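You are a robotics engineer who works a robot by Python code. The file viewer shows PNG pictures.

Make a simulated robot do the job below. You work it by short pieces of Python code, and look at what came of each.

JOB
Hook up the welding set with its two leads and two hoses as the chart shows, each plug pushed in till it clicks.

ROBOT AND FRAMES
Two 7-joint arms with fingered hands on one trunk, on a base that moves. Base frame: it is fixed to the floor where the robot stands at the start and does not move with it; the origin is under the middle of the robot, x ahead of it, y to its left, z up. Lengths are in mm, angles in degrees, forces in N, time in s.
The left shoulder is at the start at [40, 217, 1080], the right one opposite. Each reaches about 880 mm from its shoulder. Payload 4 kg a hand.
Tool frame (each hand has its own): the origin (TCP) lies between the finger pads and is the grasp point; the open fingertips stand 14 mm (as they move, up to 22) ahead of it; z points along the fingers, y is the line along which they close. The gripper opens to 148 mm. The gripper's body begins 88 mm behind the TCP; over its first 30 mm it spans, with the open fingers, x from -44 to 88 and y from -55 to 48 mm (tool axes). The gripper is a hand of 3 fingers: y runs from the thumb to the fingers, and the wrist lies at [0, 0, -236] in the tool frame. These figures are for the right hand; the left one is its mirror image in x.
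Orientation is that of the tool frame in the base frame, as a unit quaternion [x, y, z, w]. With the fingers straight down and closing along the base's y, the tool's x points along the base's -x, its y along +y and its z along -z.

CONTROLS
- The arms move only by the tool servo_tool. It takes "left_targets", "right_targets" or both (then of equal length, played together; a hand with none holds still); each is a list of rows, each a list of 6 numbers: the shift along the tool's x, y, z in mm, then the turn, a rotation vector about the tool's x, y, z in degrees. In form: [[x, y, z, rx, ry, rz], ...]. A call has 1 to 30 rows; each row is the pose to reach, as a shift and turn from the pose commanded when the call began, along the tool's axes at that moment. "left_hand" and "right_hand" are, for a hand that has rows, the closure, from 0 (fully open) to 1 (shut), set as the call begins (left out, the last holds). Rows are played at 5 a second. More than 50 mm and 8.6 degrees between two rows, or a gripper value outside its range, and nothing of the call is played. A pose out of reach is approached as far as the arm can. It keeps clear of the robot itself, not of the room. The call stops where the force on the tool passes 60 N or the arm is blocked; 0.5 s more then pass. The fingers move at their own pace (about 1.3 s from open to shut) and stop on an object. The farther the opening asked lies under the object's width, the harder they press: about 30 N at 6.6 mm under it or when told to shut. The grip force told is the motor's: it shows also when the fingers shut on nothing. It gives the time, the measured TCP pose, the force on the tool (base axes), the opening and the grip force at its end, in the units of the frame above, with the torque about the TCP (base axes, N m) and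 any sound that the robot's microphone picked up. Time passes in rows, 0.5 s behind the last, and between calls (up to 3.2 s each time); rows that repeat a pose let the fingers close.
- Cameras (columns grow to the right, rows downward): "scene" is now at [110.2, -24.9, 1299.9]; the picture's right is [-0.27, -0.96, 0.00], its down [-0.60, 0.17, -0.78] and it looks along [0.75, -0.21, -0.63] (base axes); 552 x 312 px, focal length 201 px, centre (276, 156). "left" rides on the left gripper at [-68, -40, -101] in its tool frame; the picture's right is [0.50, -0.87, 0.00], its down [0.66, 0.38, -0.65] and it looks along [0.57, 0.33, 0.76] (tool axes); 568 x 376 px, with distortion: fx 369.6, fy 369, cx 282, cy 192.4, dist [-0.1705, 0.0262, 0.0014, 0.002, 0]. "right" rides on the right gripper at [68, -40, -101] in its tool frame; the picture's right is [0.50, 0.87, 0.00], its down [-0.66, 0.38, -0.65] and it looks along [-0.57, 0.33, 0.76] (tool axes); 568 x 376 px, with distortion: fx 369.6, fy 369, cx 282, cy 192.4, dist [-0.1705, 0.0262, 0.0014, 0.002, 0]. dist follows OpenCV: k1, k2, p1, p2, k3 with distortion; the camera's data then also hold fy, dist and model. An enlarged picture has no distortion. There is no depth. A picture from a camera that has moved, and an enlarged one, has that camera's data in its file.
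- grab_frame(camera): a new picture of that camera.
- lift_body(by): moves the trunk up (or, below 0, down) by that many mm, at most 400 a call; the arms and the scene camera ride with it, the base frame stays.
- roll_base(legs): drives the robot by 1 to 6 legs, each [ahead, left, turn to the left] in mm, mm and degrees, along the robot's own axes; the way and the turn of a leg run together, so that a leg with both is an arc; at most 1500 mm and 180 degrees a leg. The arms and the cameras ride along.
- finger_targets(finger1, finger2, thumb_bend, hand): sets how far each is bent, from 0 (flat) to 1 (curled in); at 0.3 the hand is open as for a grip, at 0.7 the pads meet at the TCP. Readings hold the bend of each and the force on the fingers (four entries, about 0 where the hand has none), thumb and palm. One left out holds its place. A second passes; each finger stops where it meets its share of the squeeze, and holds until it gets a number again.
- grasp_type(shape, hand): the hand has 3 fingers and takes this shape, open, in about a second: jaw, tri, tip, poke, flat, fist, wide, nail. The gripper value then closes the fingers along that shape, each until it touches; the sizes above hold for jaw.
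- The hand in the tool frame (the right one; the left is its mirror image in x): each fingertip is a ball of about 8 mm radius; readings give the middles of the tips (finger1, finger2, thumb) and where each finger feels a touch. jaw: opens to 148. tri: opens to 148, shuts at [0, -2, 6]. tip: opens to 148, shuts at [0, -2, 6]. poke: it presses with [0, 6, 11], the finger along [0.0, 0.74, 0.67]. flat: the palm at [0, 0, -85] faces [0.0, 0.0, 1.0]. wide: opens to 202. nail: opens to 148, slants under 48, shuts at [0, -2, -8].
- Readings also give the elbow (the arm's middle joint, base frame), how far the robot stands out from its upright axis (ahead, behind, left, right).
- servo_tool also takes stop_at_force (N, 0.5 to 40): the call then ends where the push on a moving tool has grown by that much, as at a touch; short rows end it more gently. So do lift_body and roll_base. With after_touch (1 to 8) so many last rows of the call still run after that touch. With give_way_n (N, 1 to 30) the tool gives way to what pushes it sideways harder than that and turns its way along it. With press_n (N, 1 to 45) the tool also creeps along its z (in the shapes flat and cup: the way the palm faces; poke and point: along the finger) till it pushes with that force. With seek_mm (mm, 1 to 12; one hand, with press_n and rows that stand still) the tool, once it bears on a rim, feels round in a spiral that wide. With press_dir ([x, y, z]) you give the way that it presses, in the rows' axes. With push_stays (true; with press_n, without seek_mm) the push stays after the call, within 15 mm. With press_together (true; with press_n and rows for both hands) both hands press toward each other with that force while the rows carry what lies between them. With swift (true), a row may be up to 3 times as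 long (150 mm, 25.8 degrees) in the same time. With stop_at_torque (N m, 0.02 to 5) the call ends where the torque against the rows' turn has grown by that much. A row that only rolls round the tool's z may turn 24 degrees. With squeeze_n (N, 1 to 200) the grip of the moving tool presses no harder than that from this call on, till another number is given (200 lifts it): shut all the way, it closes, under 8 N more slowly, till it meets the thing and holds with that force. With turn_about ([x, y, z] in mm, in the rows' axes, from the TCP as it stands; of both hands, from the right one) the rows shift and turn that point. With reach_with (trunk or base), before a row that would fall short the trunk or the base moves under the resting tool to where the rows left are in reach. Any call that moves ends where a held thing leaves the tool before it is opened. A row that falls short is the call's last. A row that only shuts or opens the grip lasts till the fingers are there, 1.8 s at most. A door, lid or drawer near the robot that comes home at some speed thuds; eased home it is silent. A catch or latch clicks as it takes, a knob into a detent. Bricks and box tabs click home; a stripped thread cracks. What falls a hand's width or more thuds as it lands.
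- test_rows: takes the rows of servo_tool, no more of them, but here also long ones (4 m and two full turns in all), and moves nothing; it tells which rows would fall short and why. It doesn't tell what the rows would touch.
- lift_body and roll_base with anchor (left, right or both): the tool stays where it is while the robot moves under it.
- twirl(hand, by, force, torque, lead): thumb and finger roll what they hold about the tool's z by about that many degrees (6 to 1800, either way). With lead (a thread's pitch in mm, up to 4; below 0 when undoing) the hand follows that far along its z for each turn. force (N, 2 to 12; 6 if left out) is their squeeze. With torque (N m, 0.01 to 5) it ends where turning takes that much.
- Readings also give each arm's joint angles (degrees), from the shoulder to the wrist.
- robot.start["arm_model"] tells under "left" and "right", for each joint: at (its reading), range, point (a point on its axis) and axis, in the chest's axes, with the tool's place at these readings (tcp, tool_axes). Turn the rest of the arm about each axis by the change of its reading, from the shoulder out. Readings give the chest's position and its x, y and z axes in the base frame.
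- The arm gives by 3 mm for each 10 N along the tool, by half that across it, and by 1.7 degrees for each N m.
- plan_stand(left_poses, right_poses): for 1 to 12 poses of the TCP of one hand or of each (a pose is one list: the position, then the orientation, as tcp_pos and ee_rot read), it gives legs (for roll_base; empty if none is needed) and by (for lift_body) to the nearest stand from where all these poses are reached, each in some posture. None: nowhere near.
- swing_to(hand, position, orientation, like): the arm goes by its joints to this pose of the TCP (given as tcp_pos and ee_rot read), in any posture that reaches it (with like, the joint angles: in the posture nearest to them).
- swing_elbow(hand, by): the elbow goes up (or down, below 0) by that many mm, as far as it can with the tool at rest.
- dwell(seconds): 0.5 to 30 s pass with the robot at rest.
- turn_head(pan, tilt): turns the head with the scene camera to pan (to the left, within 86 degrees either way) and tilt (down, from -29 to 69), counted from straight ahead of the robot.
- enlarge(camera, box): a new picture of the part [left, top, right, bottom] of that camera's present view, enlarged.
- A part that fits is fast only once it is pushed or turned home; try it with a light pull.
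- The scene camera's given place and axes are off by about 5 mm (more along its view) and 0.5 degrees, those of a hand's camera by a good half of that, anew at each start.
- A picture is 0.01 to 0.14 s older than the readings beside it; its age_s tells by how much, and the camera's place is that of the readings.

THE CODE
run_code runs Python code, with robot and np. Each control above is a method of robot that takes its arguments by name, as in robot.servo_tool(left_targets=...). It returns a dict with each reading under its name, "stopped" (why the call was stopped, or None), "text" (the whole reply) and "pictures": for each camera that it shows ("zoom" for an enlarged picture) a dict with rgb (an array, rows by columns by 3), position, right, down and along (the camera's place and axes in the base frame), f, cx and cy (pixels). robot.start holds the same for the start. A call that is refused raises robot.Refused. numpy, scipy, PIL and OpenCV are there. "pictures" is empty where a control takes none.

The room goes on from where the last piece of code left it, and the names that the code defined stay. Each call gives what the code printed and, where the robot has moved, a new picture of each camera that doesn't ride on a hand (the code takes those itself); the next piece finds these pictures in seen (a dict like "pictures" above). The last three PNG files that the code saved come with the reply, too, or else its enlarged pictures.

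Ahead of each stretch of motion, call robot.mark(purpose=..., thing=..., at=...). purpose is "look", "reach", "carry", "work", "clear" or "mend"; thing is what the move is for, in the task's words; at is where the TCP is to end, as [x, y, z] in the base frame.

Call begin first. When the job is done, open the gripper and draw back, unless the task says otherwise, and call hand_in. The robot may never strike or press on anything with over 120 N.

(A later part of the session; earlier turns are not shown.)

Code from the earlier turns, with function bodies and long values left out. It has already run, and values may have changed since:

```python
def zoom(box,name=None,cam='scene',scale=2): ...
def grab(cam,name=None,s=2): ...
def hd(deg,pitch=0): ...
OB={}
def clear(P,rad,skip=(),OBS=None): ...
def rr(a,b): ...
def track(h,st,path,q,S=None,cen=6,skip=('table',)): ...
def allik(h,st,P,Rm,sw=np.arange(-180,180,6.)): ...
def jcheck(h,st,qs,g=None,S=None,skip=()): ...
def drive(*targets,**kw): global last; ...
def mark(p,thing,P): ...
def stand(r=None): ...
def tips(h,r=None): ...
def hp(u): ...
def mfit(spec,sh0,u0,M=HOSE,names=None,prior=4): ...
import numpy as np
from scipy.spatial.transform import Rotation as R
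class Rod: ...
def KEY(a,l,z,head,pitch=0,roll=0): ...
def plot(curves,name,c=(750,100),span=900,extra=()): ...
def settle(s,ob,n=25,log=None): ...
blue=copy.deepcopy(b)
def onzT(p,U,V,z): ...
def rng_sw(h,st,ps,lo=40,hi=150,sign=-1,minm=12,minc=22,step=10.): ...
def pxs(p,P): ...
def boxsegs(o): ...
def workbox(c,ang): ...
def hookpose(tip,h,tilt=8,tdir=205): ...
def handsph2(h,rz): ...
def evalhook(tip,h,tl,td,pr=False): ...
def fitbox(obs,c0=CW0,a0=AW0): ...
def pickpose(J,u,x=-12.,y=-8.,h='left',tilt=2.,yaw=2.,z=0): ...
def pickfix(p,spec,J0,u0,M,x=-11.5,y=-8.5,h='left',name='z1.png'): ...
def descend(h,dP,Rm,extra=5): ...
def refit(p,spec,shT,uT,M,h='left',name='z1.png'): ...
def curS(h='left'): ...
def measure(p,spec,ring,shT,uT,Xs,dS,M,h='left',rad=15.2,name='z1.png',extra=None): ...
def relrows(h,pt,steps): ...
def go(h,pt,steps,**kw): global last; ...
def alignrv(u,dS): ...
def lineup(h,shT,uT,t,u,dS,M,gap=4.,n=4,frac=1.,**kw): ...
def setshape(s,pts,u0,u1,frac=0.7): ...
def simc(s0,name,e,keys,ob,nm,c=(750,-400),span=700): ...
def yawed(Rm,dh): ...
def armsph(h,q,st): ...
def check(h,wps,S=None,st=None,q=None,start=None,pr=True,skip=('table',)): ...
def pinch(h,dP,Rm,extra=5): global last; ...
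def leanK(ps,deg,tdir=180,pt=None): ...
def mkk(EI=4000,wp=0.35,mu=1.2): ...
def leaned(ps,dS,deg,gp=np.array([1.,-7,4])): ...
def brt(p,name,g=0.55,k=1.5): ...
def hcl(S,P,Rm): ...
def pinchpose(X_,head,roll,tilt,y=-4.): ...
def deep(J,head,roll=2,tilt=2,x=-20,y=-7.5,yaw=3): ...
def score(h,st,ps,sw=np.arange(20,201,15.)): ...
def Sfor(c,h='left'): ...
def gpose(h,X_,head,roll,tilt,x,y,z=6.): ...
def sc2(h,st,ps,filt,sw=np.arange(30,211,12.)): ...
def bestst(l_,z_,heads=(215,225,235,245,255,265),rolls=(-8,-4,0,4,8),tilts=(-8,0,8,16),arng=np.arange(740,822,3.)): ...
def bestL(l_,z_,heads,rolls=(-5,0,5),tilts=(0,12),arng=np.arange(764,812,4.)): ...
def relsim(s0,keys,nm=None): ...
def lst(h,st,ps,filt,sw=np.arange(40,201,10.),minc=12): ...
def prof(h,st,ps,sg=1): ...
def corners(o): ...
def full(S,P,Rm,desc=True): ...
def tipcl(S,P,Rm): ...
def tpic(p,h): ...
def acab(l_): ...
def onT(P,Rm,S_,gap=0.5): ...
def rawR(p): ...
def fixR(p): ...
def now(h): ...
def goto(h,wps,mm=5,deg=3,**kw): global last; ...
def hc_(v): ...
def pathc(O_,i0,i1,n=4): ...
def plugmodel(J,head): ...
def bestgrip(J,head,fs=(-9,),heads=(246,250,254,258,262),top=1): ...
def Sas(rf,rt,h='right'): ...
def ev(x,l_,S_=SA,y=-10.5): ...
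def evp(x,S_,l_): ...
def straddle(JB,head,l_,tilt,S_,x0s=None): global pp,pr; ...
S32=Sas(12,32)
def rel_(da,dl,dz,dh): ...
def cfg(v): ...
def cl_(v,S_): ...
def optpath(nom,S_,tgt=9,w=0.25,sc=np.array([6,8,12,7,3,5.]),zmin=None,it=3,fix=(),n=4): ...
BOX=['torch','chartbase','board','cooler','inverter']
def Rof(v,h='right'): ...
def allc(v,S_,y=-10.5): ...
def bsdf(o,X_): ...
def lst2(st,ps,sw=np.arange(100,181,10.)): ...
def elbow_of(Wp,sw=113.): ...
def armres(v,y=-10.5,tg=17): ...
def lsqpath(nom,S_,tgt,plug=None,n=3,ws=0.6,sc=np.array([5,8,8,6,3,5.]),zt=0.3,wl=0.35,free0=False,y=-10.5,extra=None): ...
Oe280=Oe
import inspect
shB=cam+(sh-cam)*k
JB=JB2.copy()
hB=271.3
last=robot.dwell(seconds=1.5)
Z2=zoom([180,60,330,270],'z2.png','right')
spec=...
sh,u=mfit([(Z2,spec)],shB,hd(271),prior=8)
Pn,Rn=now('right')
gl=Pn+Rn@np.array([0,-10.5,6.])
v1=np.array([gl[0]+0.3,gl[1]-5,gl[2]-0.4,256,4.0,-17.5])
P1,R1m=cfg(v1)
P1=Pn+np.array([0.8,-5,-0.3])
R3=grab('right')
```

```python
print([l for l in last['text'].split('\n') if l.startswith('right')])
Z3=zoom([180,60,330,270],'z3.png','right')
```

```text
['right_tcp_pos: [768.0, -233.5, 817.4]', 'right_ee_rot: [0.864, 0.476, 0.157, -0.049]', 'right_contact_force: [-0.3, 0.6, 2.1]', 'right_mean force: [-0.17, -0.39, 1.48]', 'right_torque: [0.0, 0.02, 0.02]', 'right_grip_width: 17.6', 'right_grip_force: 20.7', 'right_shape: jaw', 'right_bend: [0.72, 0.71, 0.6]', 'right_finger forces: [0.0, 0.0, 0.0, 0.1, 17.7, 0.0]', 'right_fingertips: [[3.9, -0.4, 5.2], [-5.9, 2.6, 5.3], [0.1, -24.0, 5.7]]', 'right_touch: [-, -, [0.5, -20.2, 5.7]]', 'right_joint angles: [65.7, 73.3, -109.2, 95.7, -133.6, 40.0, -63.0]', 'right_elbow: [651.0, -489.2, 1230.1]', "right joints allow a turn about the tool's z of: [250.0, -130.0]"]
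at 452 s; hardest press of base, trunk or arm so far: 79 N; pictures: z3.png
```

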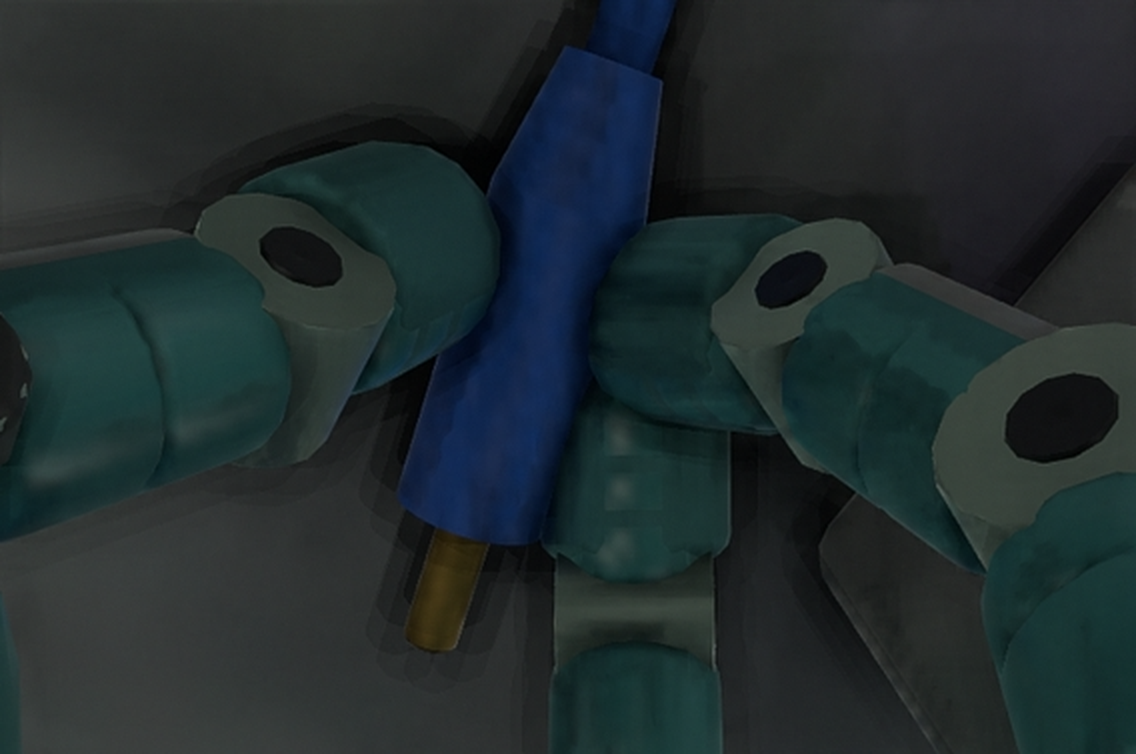

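```python
SH=curS('right'); SH[[4,11,18],3]+=2
Pn,Rn=now('right'); gl=Pn+Rn@np.array([0,-10.5,6.]); 
from scipy.optimize import least_squares
def vof(P,Rm,x0=(256,4,-18)):
    gl=P+Rm@np.array([0,-10.5,6.])
    s=least_squares(lambda x:R.from_matrix(cfg([*gl,*x])[1].T@Rm).as_rotvec()*57,x0); return np.r_[gl,s.x]
v0=vof(Pn,Rn); print(v0)
nom=[v0,(794.5,24,820,266,5,-18.5)]+[v for v in Oe280[2:]]
Oe2=lsqpath(nom,SH,9,n=3)
WE=[cfg(v) for v in Oe2[1:]]
o=check('right',WE,S=SH)
spec={'side':[(423,405),(405,475),(560,470),(548,520)],'ring':[(493,178),(647,215)],'sh':[(398,495),(440,528),(500,544),(535,542)],'rear':[(566,46),(662,80)],'pin':[(418,585),(472,590)],'tiprim':[(430,651)]}
sh,u=mfit([(Z3,spec)],sh,u,prior=8); print('J',sh-48*u); shT=Rn.T@(sh-Pn); uT=Rn.T@u; print('tool J',shT-48*uT,'sh',shT)
```

```text
[794.   31.4 813.6 255.9   3.8 -18.3]
[[794.0, 31.0, 814.0, 256.0, 4.0, -18.0], [783.0, 13.0, 826.0, 280.0, 1.0, -18.0], [770.0, -5.0, 836.0, 284.0, -1.0, -17.0], [754.0, -22.0, 844.0, 277.0, -2.0, -14.0], [738.0, -38.0, 851.0, 263.0, -1.0, -11.0], [720.0, -53.0, 856.0, 246.0, -1.0, -7.0], [703.0, -69.0, 861.0, 226.0, 0.0, -4.0], [685.0, -84.0, 866.0, 206.0, 1.0, 0.0]]
hand [7, 6, 7, 8, 9, 9, 10, 10, 12, 10, 9, 10, 12, 15, 18, 18, 18, 18, 18, 19, 19, 17]
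arm [19, 17, 18, 17, 17, 18, 19, 19, 19, 20, 21, 23, 24, 26, 28, 31, 33, 35, 34, 32, 30, 30]
check {'err': 0.3, 'arm': (21.4, 'inverter', 11, 5), 'hand': (4.4, 'chartbase', 32, 0), 'marg': 21} [  72.   83. -112.  123. -135.   71.  -18.] sw 117
fit res [0.1, 0.4, 0.5, 0.0, 0.1, 1.0, 0.1, 0.1, 0.1, 0.1, 0.3, 0.2, 0.1, 0.2, 0.2] sd [0.2 0.2 0.6 0.  0. ]
sh [790.5   8.7 812.5] (264.0, 5.2) moved [0.7 0.5 3.2]
J [795.5  56.3 808.1]
tool J [ 21.6 -15.5  18.5] sh [-22.1  -8.4  -0. ]
at 452 s; hardest press of base, trunk or arm so far: 79 N; pictures: none, as the robot has not moved
```

```python
print(BOX)
print([cl_(Oe2[i]+(Oe2[i+1]-Oe2[i])*k/3,SH)[:2] for i in range(4) for k in range(3)])
mn=min(cl_(Oe2[i]+(Oe2[i+1]-Oe2[i])*k/3,SH)[0] for i in range(4) for k in range(3))
if mn>3.5:
    mark('carry','blue hose plug',WE[-1][0])
    goto('right',WE[:2],mm=4,deg=3,stop_at_force=8)
    R4=grab('right'); brt(R4,'r4.png')
```

```text
['torch', 'chartbase', 'board', 'cooler', 'inverter']
[(7.2, 'chartbase'), (6.2, 'chartbase'), (7.0, 'cooler'), (7.8, 'cooler'), (8.7, 'chartbase'), (8.8, 'chartbase'), (10.3, 'chartbase'), (9.9, 'chartbase'), (11.7, 'chartbase'), (10.0, 'chartbase'), (8.9, 'chartbase'), (9.7, 'chartbase')]
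right stop None t 455.0 P [780.7  -4.  836.7] F [ 0.6  0.2 -0.3] T [-0.  -0.  -0.1] q [  71.   79. -112.   96. -102.   39. -118.] sw 122 elbow [ 773. -281. 1251.] 
  >> right_touch: [-, -, [0.0, -18.5, 5.7]]
  >> right joints allow a turn about the tool's z of: [290.0, -50.0]
  >> hardest press of base, trunk or arm so far: 79 N
  >> stops so far: 2
right tips [[3.7, 0.4, 5.0], [-5.9, 2.6, 5.3], [-0.1, -23.6, 4.1]] bend [0.72, 0.71, 0.6] ff [0.0, 0.0, 0.1, 0.0, 24.7, 0.0] w 16.6 gf 29.8
at 455 s; hardest press of base, trunk or arm so far: 79 N; pictures: scene, r4.png
```

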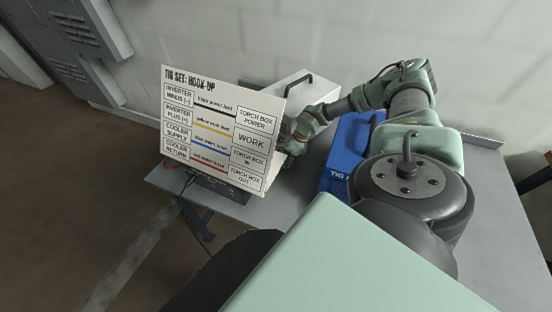

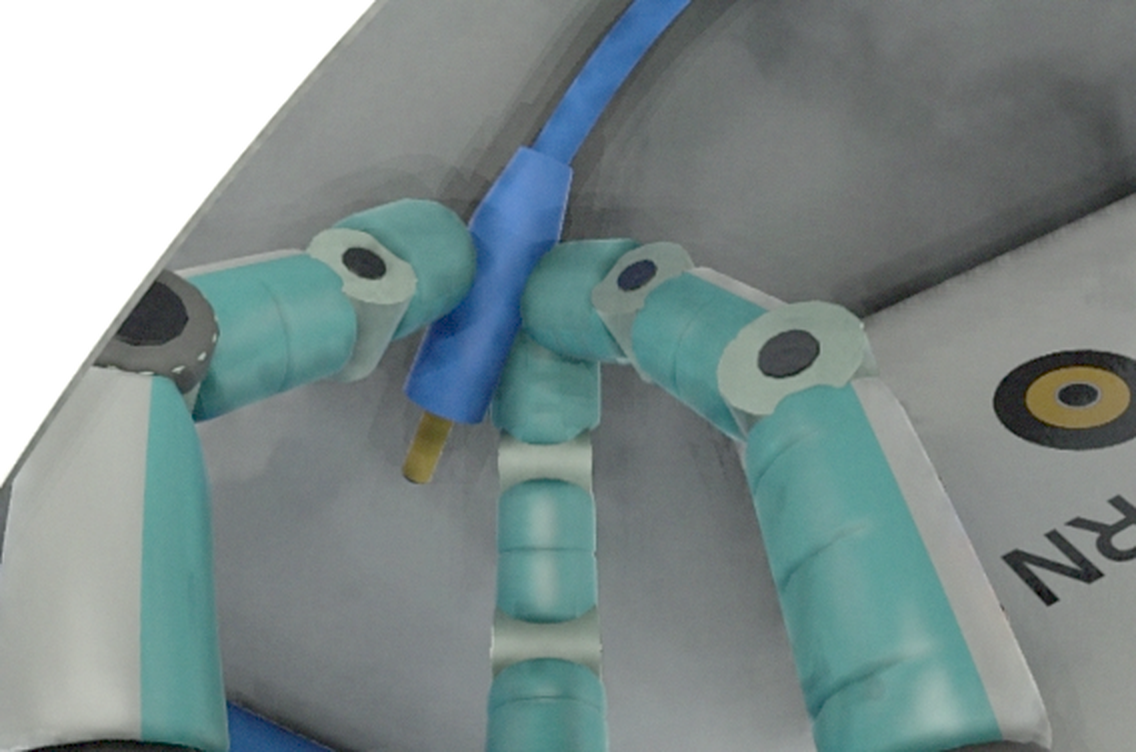

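```python
o=check('right',WE[2:],S=SH)
if o['ok']:
    goto('right',WE[2:],mm=5,deg=4,stop_at_force=8)
    R5=grab('right'); brt(R5,'r5.png')
```

```text
check {'err': 0.3, 'arm': (19.7, 'inverter', 11, 0), 'hand': (8.9, 'chartbase', 24, 2), 'marg': 21} [  70.   83. -110.  123. -136.   71.  -18.] sw 116
right stop None t 461.7 P [689.9 -91.3 872. ] F [ 0.9  2.3 -0.1] T [ 0.  -0.   0.1] q [  69.   84. -109.  124. -136.   70.  -18.] sw 116 elbow [ 773. -310. 1262.] 
  >> right_touch: [-, -, [1.0, -19.7, 7.2]]
  >> right joints allow a turn about the tool's z of: [190.0, -160.0]
  >> hardest press of base, trunk or arm so far: 79 N
  >> stops so far: 2
right tips [[4.7, 0.4, 5.0], [-3.5, 3.0, 4.5], [0.1, -21.8, 3.9]] bend [0.72, 0.71, 0.6] ff [0.0, 0.0, 0.0, 0.1, 24.2, 0.0] w 16.6 gf 29.5
at 462 s; hardest press of base, trunk or arm so far: 79 N; pictures: scene, r5.png
```

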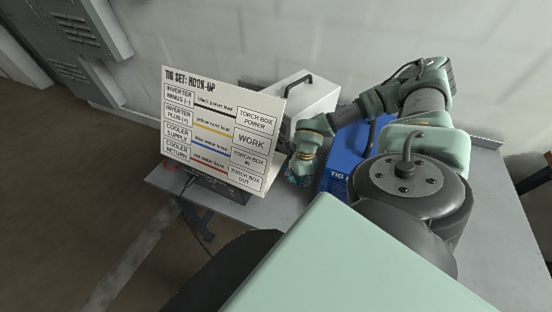

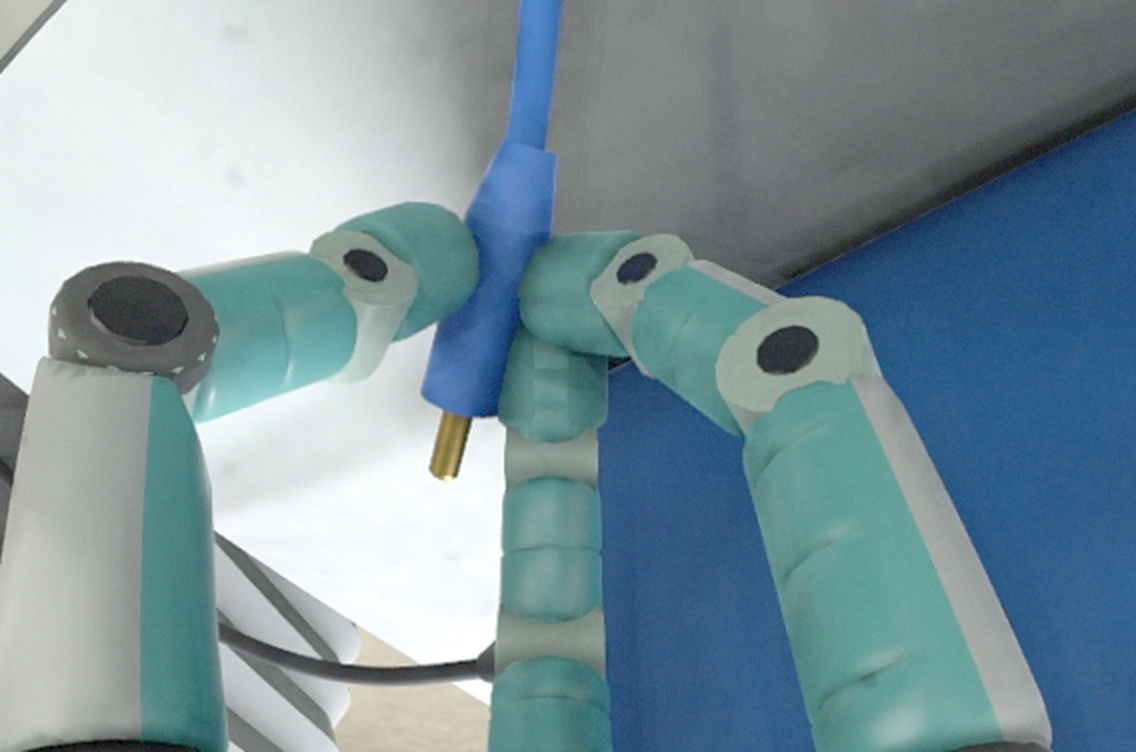

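```python
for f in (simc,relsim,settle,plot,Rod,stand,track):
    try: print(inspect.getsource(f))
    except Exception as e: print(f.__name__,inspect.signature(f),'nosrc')
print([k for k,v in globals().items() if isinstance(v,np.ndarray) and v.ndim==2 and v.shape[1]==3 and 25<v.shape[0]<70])
Zs=zoom([230,100,380,220],'zs.png','scene')
```

```text
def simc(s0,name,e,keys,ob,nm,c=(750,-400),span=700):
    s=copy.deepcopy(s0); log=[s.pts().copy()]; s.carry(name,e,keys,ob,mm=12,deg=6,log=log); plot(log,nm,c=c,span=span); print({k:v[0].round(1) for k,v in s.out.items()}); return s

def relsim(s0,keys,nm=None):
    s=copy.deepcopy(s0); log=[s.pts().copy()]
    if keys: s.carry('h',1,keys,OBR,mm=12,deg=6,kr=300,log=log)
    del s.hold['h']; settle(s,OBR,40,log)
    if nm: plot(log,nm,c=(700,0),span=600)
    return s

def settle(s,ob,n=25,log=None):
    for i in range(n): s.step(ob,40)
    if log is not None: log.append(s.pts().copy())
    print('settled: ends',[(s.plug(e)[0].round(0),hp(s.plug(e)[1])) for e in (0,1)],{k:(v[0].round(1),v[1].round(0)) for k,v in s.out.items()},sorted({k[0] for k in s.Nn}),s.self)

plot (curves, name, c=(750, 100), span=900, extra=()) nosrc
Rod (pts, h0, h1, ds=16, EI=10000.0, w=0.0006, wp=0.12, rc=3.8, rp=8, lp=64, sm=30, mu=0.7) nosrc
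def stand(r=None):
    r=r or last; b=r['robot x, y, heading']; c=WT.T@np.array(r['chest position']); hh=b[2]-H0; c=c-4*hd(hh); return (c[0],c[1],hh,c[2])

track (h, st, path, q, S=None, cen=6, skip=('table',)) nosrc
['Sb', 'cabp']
at 462 s; hardest press of base, trunk or arm so far: 79 N; pictures: zs.png
```

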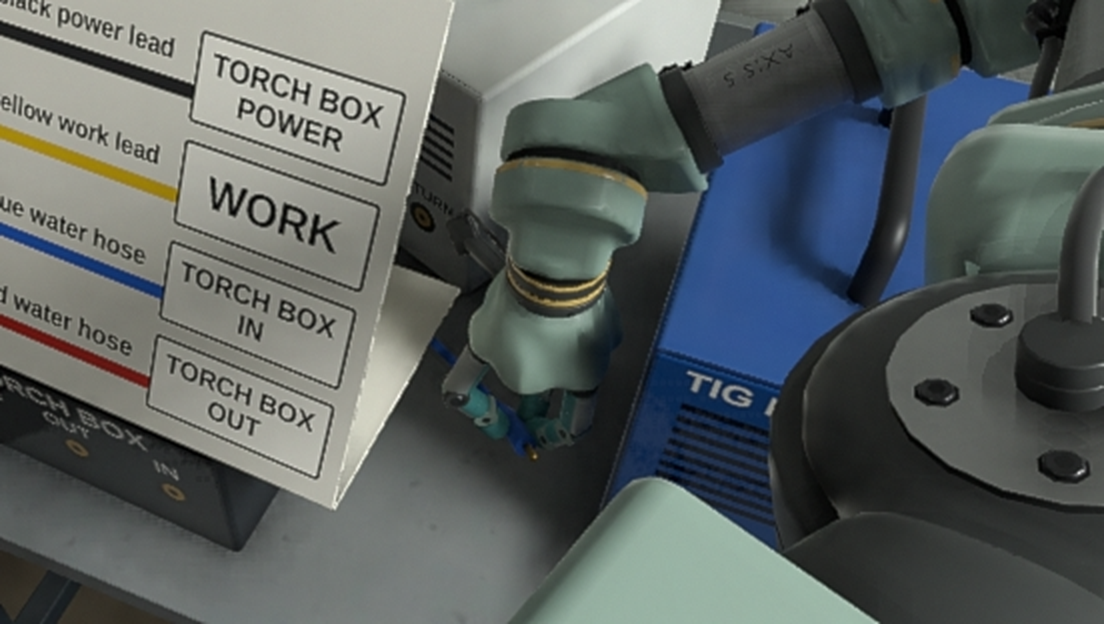

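```python
for k,v in list(globals().items()):
    if type(v).__name__==type(blue).__name__ and not k.startswith('_'):
        try: print(k,[(v.plug(e)[0].round(0).tolist(),hp(v.plug(e)[1])) for e in (0,1)],list(v.hold.keys()))
        except Exception as ex: print(k,ex)
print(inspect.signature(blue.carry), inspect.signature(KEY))
print(list(OB.keys()))
```

```text
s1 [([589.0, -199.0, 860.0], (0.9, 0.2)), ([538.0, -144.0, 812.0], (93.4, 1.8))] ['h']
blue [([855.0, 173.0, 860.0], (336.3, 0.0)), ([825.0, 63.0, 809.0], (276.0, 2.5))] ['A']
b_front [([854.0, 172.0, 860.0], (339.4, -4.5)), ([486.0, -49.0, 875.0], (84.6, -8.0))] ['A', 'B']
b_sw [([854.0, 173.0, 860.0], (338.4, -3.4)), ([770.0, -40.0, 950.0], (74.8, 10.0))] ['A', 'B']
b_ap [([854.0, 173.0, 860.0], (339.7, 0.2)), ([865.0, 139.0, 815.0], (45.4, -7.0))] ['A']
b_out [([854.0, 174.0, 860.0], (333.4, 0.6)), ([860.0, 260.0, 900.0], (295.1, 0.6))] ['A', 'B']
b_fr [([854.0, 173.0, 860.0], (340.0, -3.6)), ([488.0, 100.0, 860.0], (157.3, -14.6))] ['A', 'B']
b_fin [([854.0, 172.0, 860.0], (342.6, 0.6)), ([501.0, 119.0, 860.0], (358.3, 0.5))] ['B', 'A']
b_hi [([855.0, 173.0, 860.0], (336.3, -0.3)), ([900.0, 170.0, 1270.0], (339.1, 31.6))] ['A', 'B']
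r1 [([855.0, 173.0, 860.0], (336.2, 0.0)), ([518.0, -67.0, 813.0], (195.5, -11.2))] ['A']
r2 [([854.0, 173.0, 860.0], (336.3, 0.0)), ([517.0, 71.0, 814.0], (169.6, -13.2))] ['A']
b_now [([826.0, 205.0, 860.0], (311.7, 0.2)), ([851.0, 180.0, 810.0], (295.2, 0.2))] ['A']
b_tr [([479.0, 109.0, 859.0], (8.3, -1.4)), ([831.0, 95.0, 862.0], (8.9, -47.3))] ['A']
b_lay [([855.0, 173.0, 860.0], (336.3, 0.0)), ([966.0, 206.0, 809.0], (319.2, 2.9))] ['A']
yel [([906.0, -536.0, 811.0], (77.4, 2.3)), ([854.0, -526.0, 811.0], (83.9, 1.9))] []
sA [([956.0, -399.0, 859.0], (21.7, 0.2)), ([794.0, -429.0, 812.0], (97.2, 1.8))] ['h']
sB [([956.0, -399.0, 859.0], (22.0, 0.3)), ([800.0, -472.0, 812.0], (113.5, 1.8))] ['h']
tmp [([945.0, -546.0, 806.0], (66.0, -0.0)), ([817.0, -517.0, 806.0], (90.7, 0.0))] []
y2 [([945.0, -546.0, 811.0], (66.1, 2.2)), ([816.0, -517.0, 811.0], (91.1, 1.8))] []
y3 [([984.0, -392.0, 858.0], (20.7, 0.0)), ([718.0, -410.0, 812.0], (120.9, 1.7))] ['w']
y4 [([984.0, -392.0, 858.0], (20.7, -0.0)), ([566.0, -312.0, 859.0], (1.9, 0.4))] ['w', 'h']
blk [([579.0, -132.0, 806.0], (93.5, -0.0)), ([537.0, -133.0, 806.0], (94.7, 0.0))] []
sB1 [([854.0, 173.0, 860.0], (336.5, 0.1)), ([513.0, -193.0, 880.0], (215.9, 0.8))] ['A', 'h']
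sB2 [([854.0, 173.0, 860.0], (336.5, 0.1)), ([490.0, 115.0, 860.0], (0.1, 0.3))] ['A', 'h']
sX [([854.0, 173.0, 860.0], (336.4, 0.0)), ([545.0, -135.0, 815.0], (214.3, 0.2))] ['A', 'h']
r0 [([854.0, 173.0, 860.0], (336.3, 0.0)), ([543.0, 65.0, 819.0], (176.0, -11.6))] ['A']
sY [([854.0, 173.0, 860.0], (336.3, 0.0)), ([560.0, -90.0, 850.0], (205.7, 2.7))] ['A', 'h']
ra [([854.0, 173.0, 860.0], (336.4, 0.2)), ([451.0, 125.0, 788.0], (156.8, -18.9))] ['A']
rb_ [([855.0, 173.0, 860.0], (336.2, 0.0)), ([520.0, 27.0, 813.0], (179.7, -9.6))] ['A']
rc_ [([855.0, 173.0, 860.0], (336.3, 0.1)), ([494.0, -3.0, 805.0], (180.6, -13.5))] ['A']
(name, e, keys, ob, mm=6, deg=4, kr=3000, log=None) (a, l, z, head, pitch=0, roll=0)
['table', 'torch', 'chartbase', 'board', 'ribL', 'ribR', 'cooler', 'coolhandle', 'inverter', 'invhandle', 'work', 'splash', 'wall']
at 462 s; hardest press of base, trunk or arm so far: 79 N; pictures: none, as the robot has not moved
```

```python
SH=curS('right'); SH[[4,11,18],3]+=2
print(stand())
for a_ in (685,660,640,620,600,580,560):
    print(a_,[(l_,cl_(np.array([a_,l_,862,204,1,0]),SH)[:2]) for l_ in (-75,-85,-95,-105,-120)])
for tgt in ([648,-90,862,203,1,0],[630,-92,862,203,1,0],[610,-98,860,204,1,0],[610,-98,858,204,1,8],[585,-110,858,206,1,10]):
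    print(tgt); o=check('right',[cfg(np.array([660,-88,864,204,1,0.])),cfg(np.array(tgt,float))],S=SH)
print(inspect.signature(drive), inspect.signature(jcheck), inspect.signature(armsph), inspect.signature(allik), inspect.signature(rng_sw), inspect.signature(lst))
```

```text
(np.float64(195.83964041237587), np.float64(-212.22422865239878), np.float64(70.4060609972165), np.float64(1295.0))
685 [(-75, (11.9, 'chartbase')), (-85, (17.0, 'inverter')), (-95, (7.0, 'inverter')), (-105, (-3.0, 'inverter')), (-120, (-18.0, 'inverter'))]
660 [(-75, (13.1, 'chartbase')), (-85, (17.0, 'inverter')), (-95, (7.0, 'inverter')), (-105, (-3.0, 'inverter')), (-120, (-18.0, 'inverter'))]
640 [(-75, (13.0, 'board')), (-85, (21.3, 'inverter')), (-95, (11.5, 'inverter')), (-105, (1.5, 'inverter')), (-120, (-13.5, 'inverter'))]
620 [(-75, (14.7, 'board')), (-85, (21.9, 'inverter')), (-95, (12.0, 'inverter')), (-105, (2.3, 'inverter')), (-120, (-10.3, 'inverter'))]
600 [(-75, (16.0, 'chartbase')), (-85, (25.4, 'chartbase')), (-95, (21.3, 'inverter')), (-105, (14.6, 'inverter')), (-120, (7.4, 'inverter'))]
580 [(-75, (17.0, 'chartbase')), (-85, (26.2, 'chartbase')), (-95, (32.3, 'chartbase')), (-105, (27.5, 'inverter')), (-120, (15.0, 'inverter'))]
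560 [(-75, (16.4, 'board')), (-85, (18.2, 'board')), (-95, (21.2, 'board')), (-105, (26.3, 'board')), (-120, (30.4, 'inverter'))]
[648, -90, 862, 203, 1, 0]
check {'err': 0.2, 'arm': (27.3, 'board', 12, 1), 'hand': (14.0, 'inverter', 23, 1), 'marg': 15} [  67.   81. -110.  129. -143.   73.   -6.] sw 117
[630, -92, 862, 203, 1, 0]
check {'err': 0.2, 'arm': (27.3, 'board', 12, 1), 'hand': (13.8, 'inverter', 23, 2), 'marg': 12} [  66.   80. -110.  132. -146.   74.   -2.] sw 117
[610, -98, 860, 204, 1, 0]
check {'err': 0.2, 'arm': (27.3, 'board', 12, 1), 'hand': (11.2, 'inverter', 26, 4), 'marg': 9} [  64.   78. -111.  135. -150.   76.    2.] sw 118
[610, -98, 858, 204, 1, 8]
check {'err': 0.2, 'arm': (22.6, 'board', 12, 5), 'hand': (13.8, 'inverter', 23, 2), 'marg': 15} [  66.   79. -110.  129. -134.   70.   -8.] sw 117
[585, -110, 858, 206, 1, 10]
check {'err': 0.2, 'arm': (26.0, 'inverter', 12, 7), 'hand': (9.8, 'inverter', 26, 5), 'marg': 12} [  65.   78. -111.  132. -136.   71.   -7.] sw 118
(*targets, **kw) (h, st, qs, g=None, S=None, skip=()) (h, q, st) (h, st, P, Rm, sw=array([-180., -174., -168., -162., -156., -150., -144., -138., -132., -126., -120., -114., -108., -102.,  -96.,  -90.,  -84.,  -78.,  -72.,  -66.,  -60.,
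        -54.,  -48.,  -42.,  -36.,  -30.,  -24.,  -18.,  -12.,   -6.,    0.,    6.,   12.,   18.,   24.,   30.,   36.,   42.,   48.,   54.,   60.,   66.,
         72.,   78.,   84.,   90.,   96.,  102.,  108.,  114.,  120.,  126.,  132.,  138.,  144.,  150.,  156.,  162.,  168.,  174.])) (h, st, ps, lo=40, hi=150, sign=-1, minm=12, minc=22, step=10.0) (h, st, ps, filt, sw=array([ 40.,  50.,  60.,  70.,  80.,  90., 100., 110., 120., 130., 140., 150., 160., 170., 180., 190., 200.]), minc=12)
at 462 s; hardest press of base, trunk or arm so far: 79 N; pictures: none, as the robot has not moved
```

```python
V=[np.array(v,float) for v in ([640,-83,864,204,1,3],[600,-88,860,205,1,7],[578,-99,858,207,1,10])]
W_=[cfg(v) for v in V]
o=check('right',W_,S=SH)
if o['ok'] and o['hand'][0]>12:
    mark('carry','blue hose plug',W_[-1][0])
    goto('right',W_,mm=6,deg=3,stop_at_force=8)
    R6=grab('right'); brt(R6,'r6.png'); Zs=zoom([230,100,380,220],'zs.png','scene')
```

```text
check {'err': 0.2, 'arm': (14.4, 'board', 12, 6), 'hand': (11.5, 'chartbase', 32, 8), 'marg': 13} [  65.   76. -110.  131. -136.   72.   -6.] sw 116
at 462 s; hardest press of base, trunk or arm so far: 79 N; pictures: none, as the robot has not moved
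```

```python
V=[np.array(v,float) for v in ([640,-86,864,204,0,3],[600,-91,860,205,0,7],[576,-103,858,207,0,10])]
W_=[cfg(v) for v in V]
o=check('right',W_,S=SH)
if o['ok'] and o['hand'][0]>11:
    mark('carry','blue hose plug',W_[-1][0])
    goto('right',W_,mm=6,deg=3,stop_at_force=8)
    R6=grab('right'); brt(R6,'r6.png'); Zs=zoom([230,100,380,220],'zs.png','scene')
```

```text
check {'err': 0.2, 'arm': (21.1, 'board', 12, 6), 'hand': (14.0, 'chartbase', 32, 8), 'marg': 12} [  64.   77. -110.  132. -136.   70.   -6.] sw 117
right stop stopped in row 20 (right hand): the held thing left the tool; the commanded pose is now the measured one t 466.5 P [ 590.2 -106.1  862. ] F [0.4 0.3 0.5] T [ 0.  0. -0.] q [  67.   77. -113.  132. -138.   70.   -4.] sw 118 elbow [ 774. -275. 1244.] 
  >> right joints allow a turn about the tool's z of: [180.0, -180.0]
  >> hardest press of base, trunk or arm so far: 79 N
  >> stops so far: 2
  >> stopped in row 20 (right hand): the held thing left the tool; the commanded pose is now the measured one
right tips [[7.7, 1.0, 7.2], [-6.3, 3.1, 8.1], [-0.2, -18.2, 6.1]] bend [0.7, 0.7, 0.64] ff [0.1, 0.0, 0.1, 0.0, 0.0, 0.0] w 6.8 gf 0.1
at 467 s; hardest press of base, trunk or arm so far: 79 N; pictures: scene, r6.png, zs.png
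```

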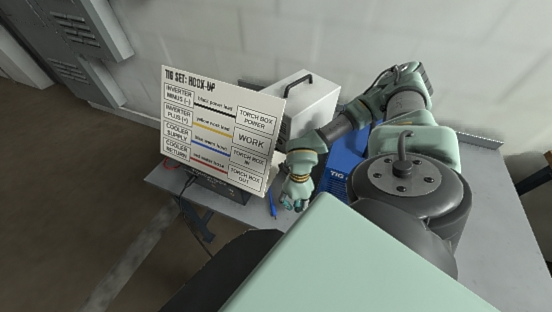

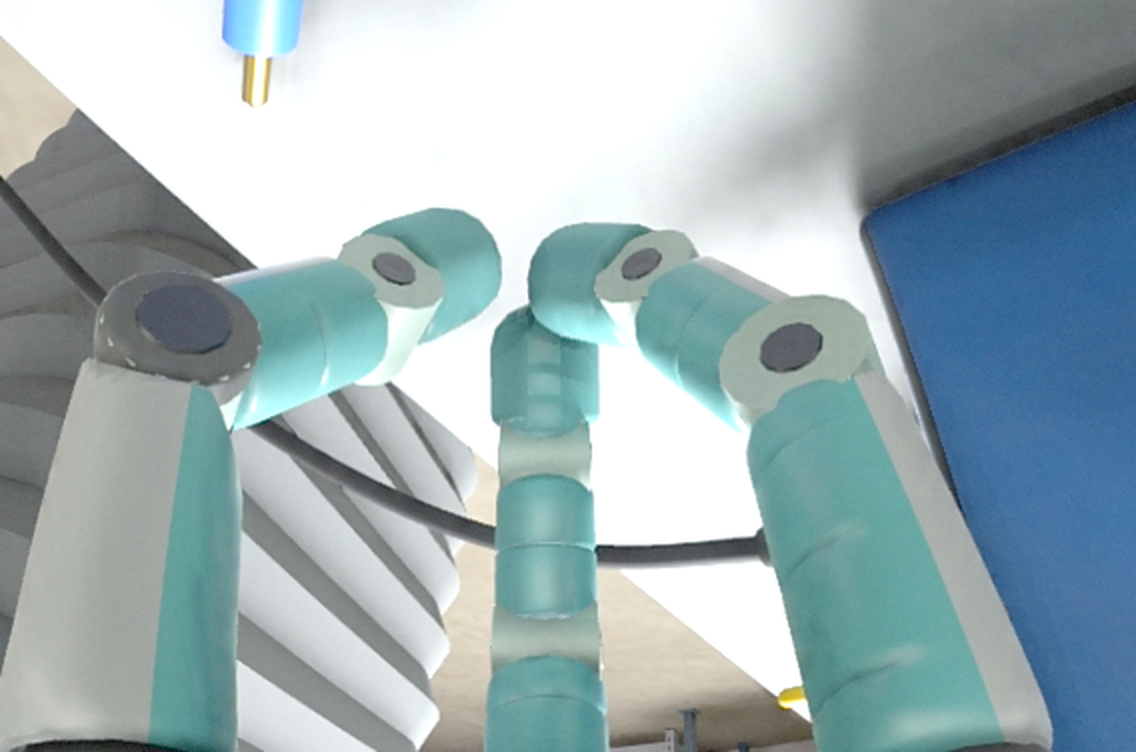

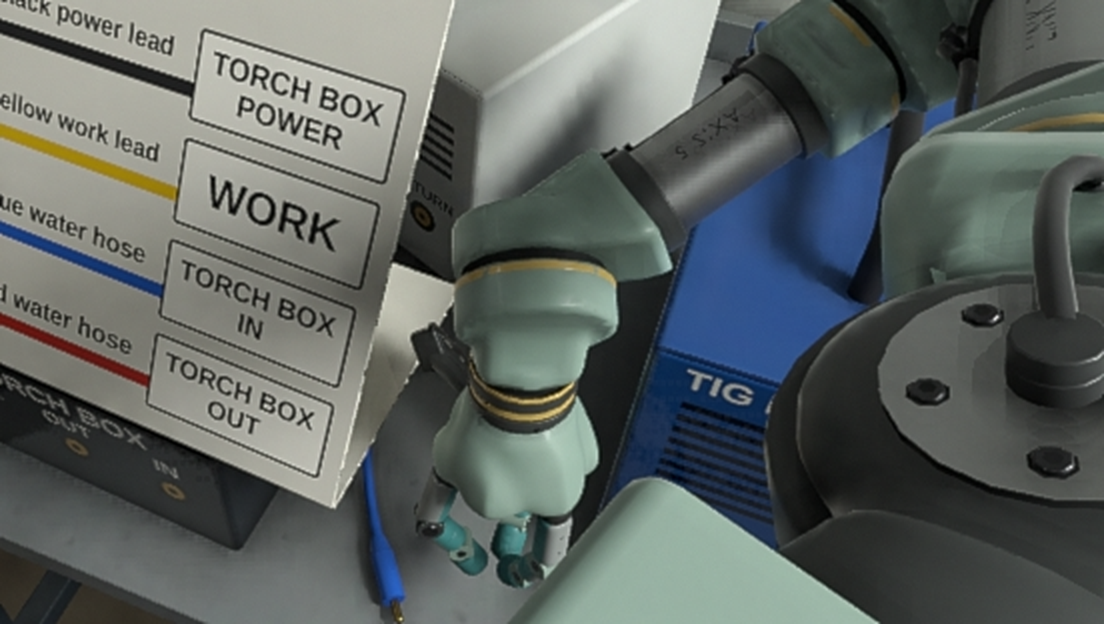

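```python
print(last['text'][-400:])
for nm,(U,V) in dict(tip=(401,622),sh=(394,601),J=(378,535),h1=(370,490),h2=(367,450)).items():
    print(nm,onzT(Zs,U,V,810 if nm[0]!='h' else 807))
print('cam', onzT(R6,255,104,810.3), onzT(R6,259,55,810.3))
Zs2=zoom([262,180,302,230],'zs2.png','scene')
Z7=zoom([85,0,185,70],'z7.png','right')
```

```text
heading: [115.4, -264.8, 51.5]
stands out: [449.0, 276.0, 611.0, 638.0]
chest position: [118.9, -261.2, 1291.6]
chest axes: [[0.6213, 0.7835, -0.003], [-0.7835, 0.6213, 0.0002], [0.0021, 0.0023, 1.0]]
head pan, tilt: [-47.9, 50.0]
hardest press of base, trunk or arm so far: 79 N
stops so far: 2
stopped in row 20 (right hand): the held thing left the tool; the commanded pose is now the measured one
tip [540.9 -53.2 810. ]
sh [552.7 -43.2 810. ]
J [593.7 -13.7 810. ]
h1 [626.    6.7 807. ]
h2 [656.4  22.4 807. ]
cam [541.2 -55.  810.3] [551.  -47.8 810.3]
at 467 s; hardest press of base, trunk or arm so far: 79 N; pictures: zs2.png, z7.png
```

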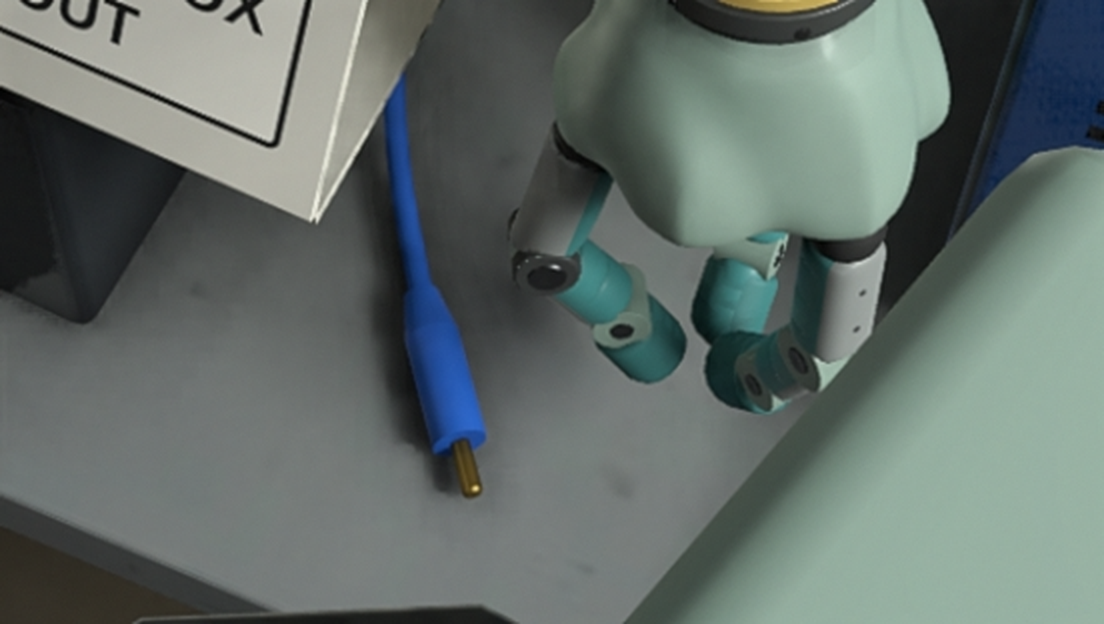

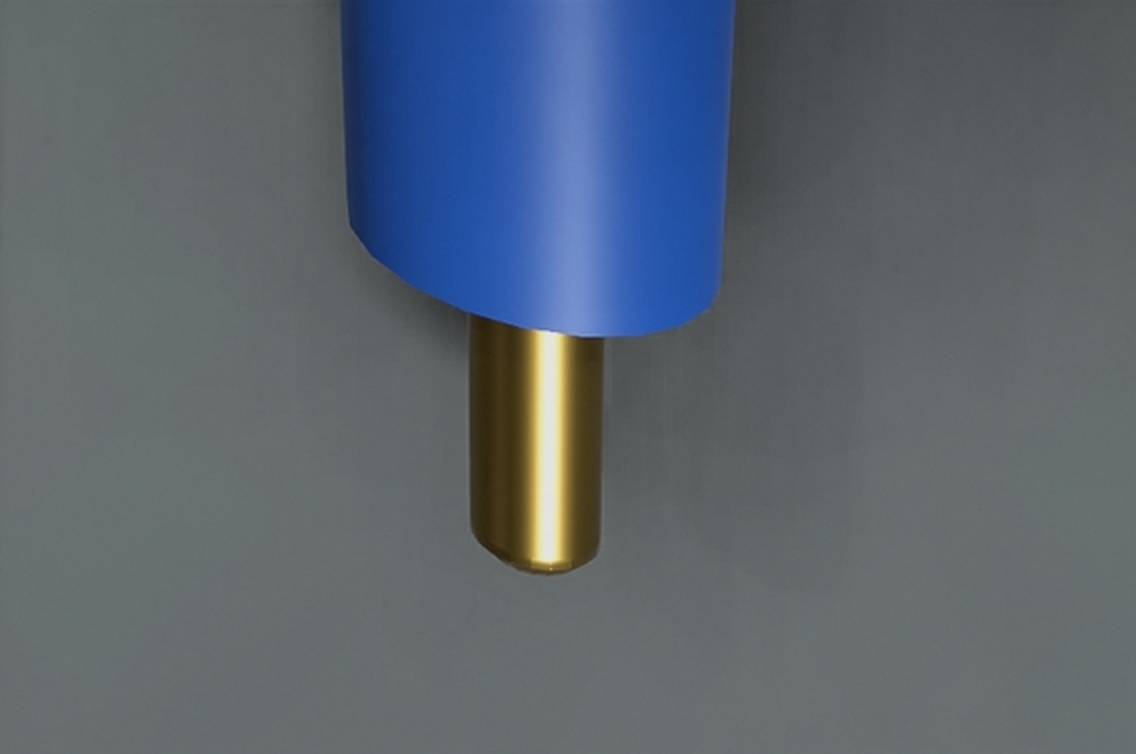

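```python
spec=[(Z7,{'side':[(342,30),(347,190),(735,30),(722,250)],'sh':[(350,226),(420,292),(580,336),(700,318)],'pin':[(470,400),(470,510),(603,400),(601,510)],'tiprim':[(545,574)]}),
      (Zs2,{'side':[(411,360),(430,435),(462,345),(482,420)],'ring':[(405,332),(453,322)],'sh':[(434,452),(486,436)],'rear':[(407,293),(434,286)],'tip':[(472,490)]})]
sh,u=mfit(spec,[552,-46,810.3],hd(215),prior=3,names=['o1.png','o2.png']); JB=sh-48*u; print(JB)
def mapclear(h,c,pts,heads,tilt=0,roll=0,y=-8):
    S_=Sfor(c,h)
    for X_ in pts:
        out=[]
        for hh in heads:
            P,Rm=gpose(h,(*X_,810.5),hh,roll,tilt,0,y); r=clear(P+S_[:,:3]@Rm.T,S_[:,3],skip=('table',)); out.append((hh,r[0],r[1][:5],r[2]))
        print(h,X_,out)
pts=[(579,-27),(590,-50),(600,-65),(610,-78),(620,-88),(632,-100)]
mapclear('right',0.8,pts,(200,215,230,245,260))
mapclear('left',0.8,pts,(200,215,230,245,260))
```

```text
fit res [0.8, 0.5, 0.5, 0.1, 0.2, 0.2, 0.4, 0.6, 0.0, 0.2, 0.1, 0.1, 0.3, 0.5, 1.0, 1.2, 1.6, 2.4, 0.4, 1.2, 1.0, 0.6, 0.1, 2.9] sd [0.2 0.1 0.4 0.  0. ]
sh [553.4 -44.9 808.9] (217.8, -1.2) moved [ 1.4  1.1 -1.4]
[591.3 -15.5 809.9]
right (579, -27) [(200, -21.7, 'board', 30), (215, -23.0, 'board', 30), (230, -24.6, 'board', 30), (245, -26.4, 'board', 30), (260, -28.4, 'board', 30)]
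right (590, -50) [(200, -20.0, 'chart', 32), (215, -20.0, 'chart', 32), (230, -20.0, 'chart', 32), (245, -20.0, 'chart', 32), (260, -20.0, 'chart', 32)]
right (600, -65) [(200, -20.0, 'chart', 32), (215, -20.0, 'chart', 32), (230, -20.0, 'chart', 32), (245, -20.0, 'chart', 32), (260, -20.0, 'chart', 32)]
right (610, -78) [(200, -17.2, 'chart', 32), (215, -20.0, 'chart', 32), (230, -20.0, 'chart', 32), (245, -20.0, 'chart', 32), (260, -20.0, 'chart', 32)]
right (620, -88) [(200, -7.7, 'chart', 32), (215, -20.0, 'chart', 32), (230, -20.0, 'chart', 32), (245, -20.0, 'chart', 32), (260, -20.0, 'chart', 32)]
right (632, -100) [(200, -1.2, 'inver', 31), (215, -8.8, 'chart', 32), (230, -16.2, 'chart', 32), (245, -17.9, 'chart', 32), (260, -13.8, 'chart', 32)]
left (579, -27) [(200, -31.4, 'board', 30), (215, -29.6, 'chart', 27), (230, -28.2, 'chart', 27), (245, -26.4, 'chart', 27), (260, -24.4, 'chart', 27)]
left (590, -50) [(200, -17.9, 'board', 31), (215, -16.1, 'board', 31), (230, -20.0, 'chart', 32), (245, -20.0, 'chart', 32), (260, -20.0, 'chart', 32)]
left (600, -65) [(200, -7.3, 'board', 31), (215, -6.0, 'board', 31), (230, -5.5, 'chart', 32), (245, -20.0, 'chart', 32), (260, -20.0, 'chart', 32)]
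left (610, -78) [(200, 4.5, 'board', 31), (215, 5.6, 'board', 31), (230, 7.0, 'chart', 32), (245, -11.2, 'chart', 32), (260, -20.0, 'chart', 32)]
left (620, -88) [(200, 12.4, 'inver', 18), (215, 15.2, 'board', 31), (230, 16.5, 'chart', 32), (245, -1.7, 'chart', 32), (260, -16.0, 'chart', 32)]
left (632, -100) [(200, 0.1, 'inver', 18), (215, 5.6, 'inver', 18), (230, 12.8, 'inver', 31), (245, 9.7, 'chart', 32), (260, -4.6, 'chart', 32)]
at 467 s; hardest press of base, trunk or arm so far: 79 N; pictures: o1.png, o2.png
```

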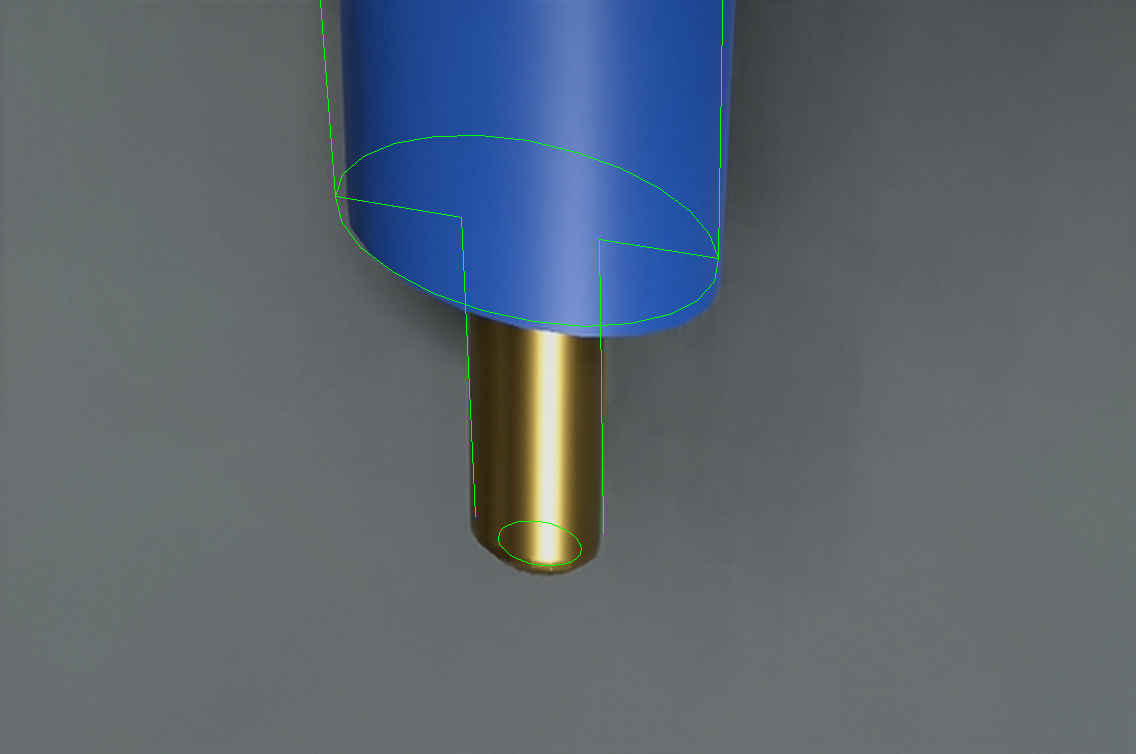

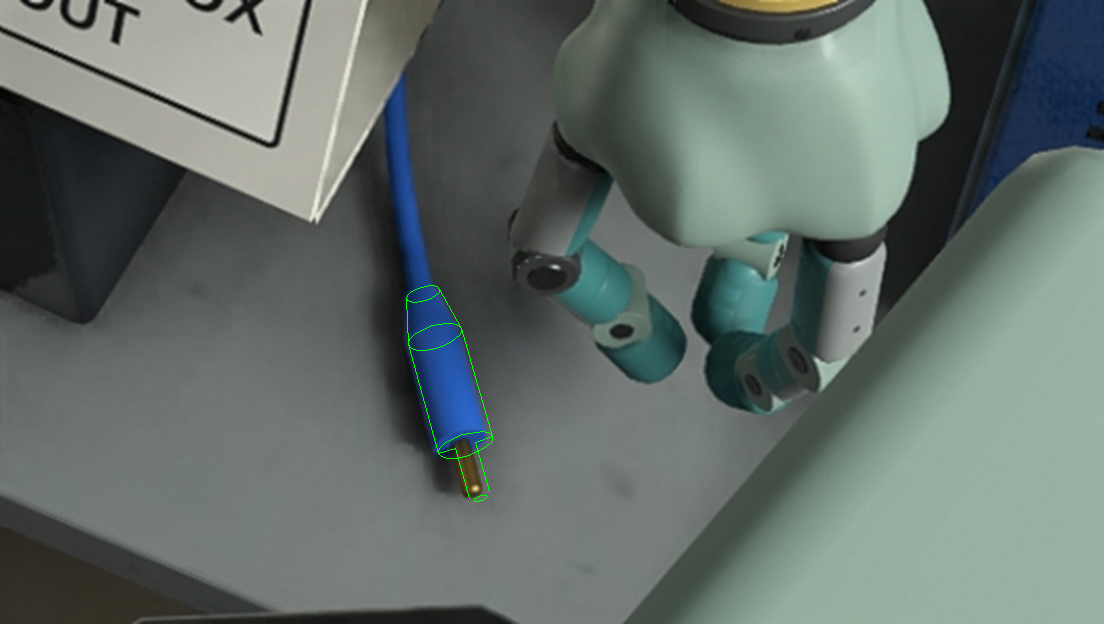

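```python
from scipy.optimize import minimize
shB=np.array([552.6,-45.8,810.3]); hB=216.5; JB=shB-48*hd(hB); print(JB)
def lpose(gx,head,roll,tilt,S_,y=-8,gap=0.3):
    P,Rm=gpose('left',(gx[0],gx[1],810.3),head,roll,tilt,0,y); return onT(P,Rm,S_,gap)
for c in (0.80,0.86):
  S_=Sfor(c,'left')
  for s_ in (22,30,36):
    g=JB+s_*hd(hB)
    res=[]
    for dh in (-15,0,15):
        best=None
        for roll in range(-24,1,2):
            for tilt in range(-24,7,2):
                P,Rm=lpose(g,hB+dh,roll,tilt,S_); W=P+S_[:,:3]@Rm.T
                m=W[[0,7,14],2].max()-810.3
                if best is not None and m>=best[0]: continue
                cl=clear(W,S_[:,3],skip=('table',))
                if cl[0]>=6: best=(round(m,1),roll,tilt,cl,(W[[0,7,14],2]-810.3).round(1).tolist())
        print(c,s_,dh,best)
```

```text
[591.2 -17.2 810.3]
0.8 22 -15 (np.float64(14.3), -22, -4, (6.7, 'chartbase', 21), [14.3, 11.8, 0.3])
0.8 22 0 (np.float64(15.0), -12, -22, (6.3, 'chartbase', 21), [15.0, 0.3, 0.6])
0.8 22 15 (np.float64(15.0), -12, -22, (8.8, 'chartbase', 21), [15.0, 0.3, 0.6])
0.8 30 -15 (np.float64(12.6), -20, -2, (6.6, 'chartbase', 21), [12.6, 11.3, 0.3])
0.8 30 0 (np.float64(13.4), -12, -18, (6.5, 'chartbase', 21), [13.4, 1.3, 0.3])
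0.8 30 15 (np.float64(13.4), -12, -18, (7.6, 'chartbase', 21), [13.4, 1.3, 0.3])
0.8 36 -15 (np.float64(11.5), -18, -2, (6.9, 'chartbase', 21), [11.5, 10.2, 0.3])
0.8 36 0 (np.float64(12.5), -10, -18, (7.3, 'chartbase', 21), [12.5, 0.3, 0.5])
0.8 36 15 (np.float64(11.6), -10, -16, (6.0, 'chartbase', 21), [11.6, 0.8, 0.3])
0.86 22 -15 (np.float64(11.4), -22, -4, (7.2, 'chartbase', 21), [11.4, 9.4, 0.3])
0.86 22 0 (np.float64(11.7), -12, -22, (6.6, 'chartbase', 21), [11.7, 0.3, 0.4])
0.86 22 15 (np.float64(11.7), -12, -22, (9.0, 'chartbase', 21), [11.7, 0.3, 0.4])
0.86 30 -15 (np.float64(10.0), -20, -2, (7.0, 'chartbase', 21), [10.0, 9.0, 0.3])
0.86 30 0 (np.float64(10.6), -12, -18, (6.7, 'chartbase', 21), [10.6, 1.2, 0.3])
0.86 30 15 (np.float64(10.6), -12, -18, (7.8, 'chartbase', 21), [10.6, 1.2, 0.3])
0.86 36 -15 (np.float64(9.2), -18, -2, (7.3, 'chartbase', 21), [9.2, 8.1, 0.3])
0.86 36 0 (np.float64(9.8), -10, -18, (7.5, 'chartbase', 21), [9.8, 0.3, 0.4])
0.86 36 15 (np.float64(9.2), -10, -16, (6.2, 'chartbase', 21), [9.2, 0.8, 0.3])
at 467 s; hardest press of base, trunk or arm so far: 79 N; pictures: none, as the robot has not moved
```

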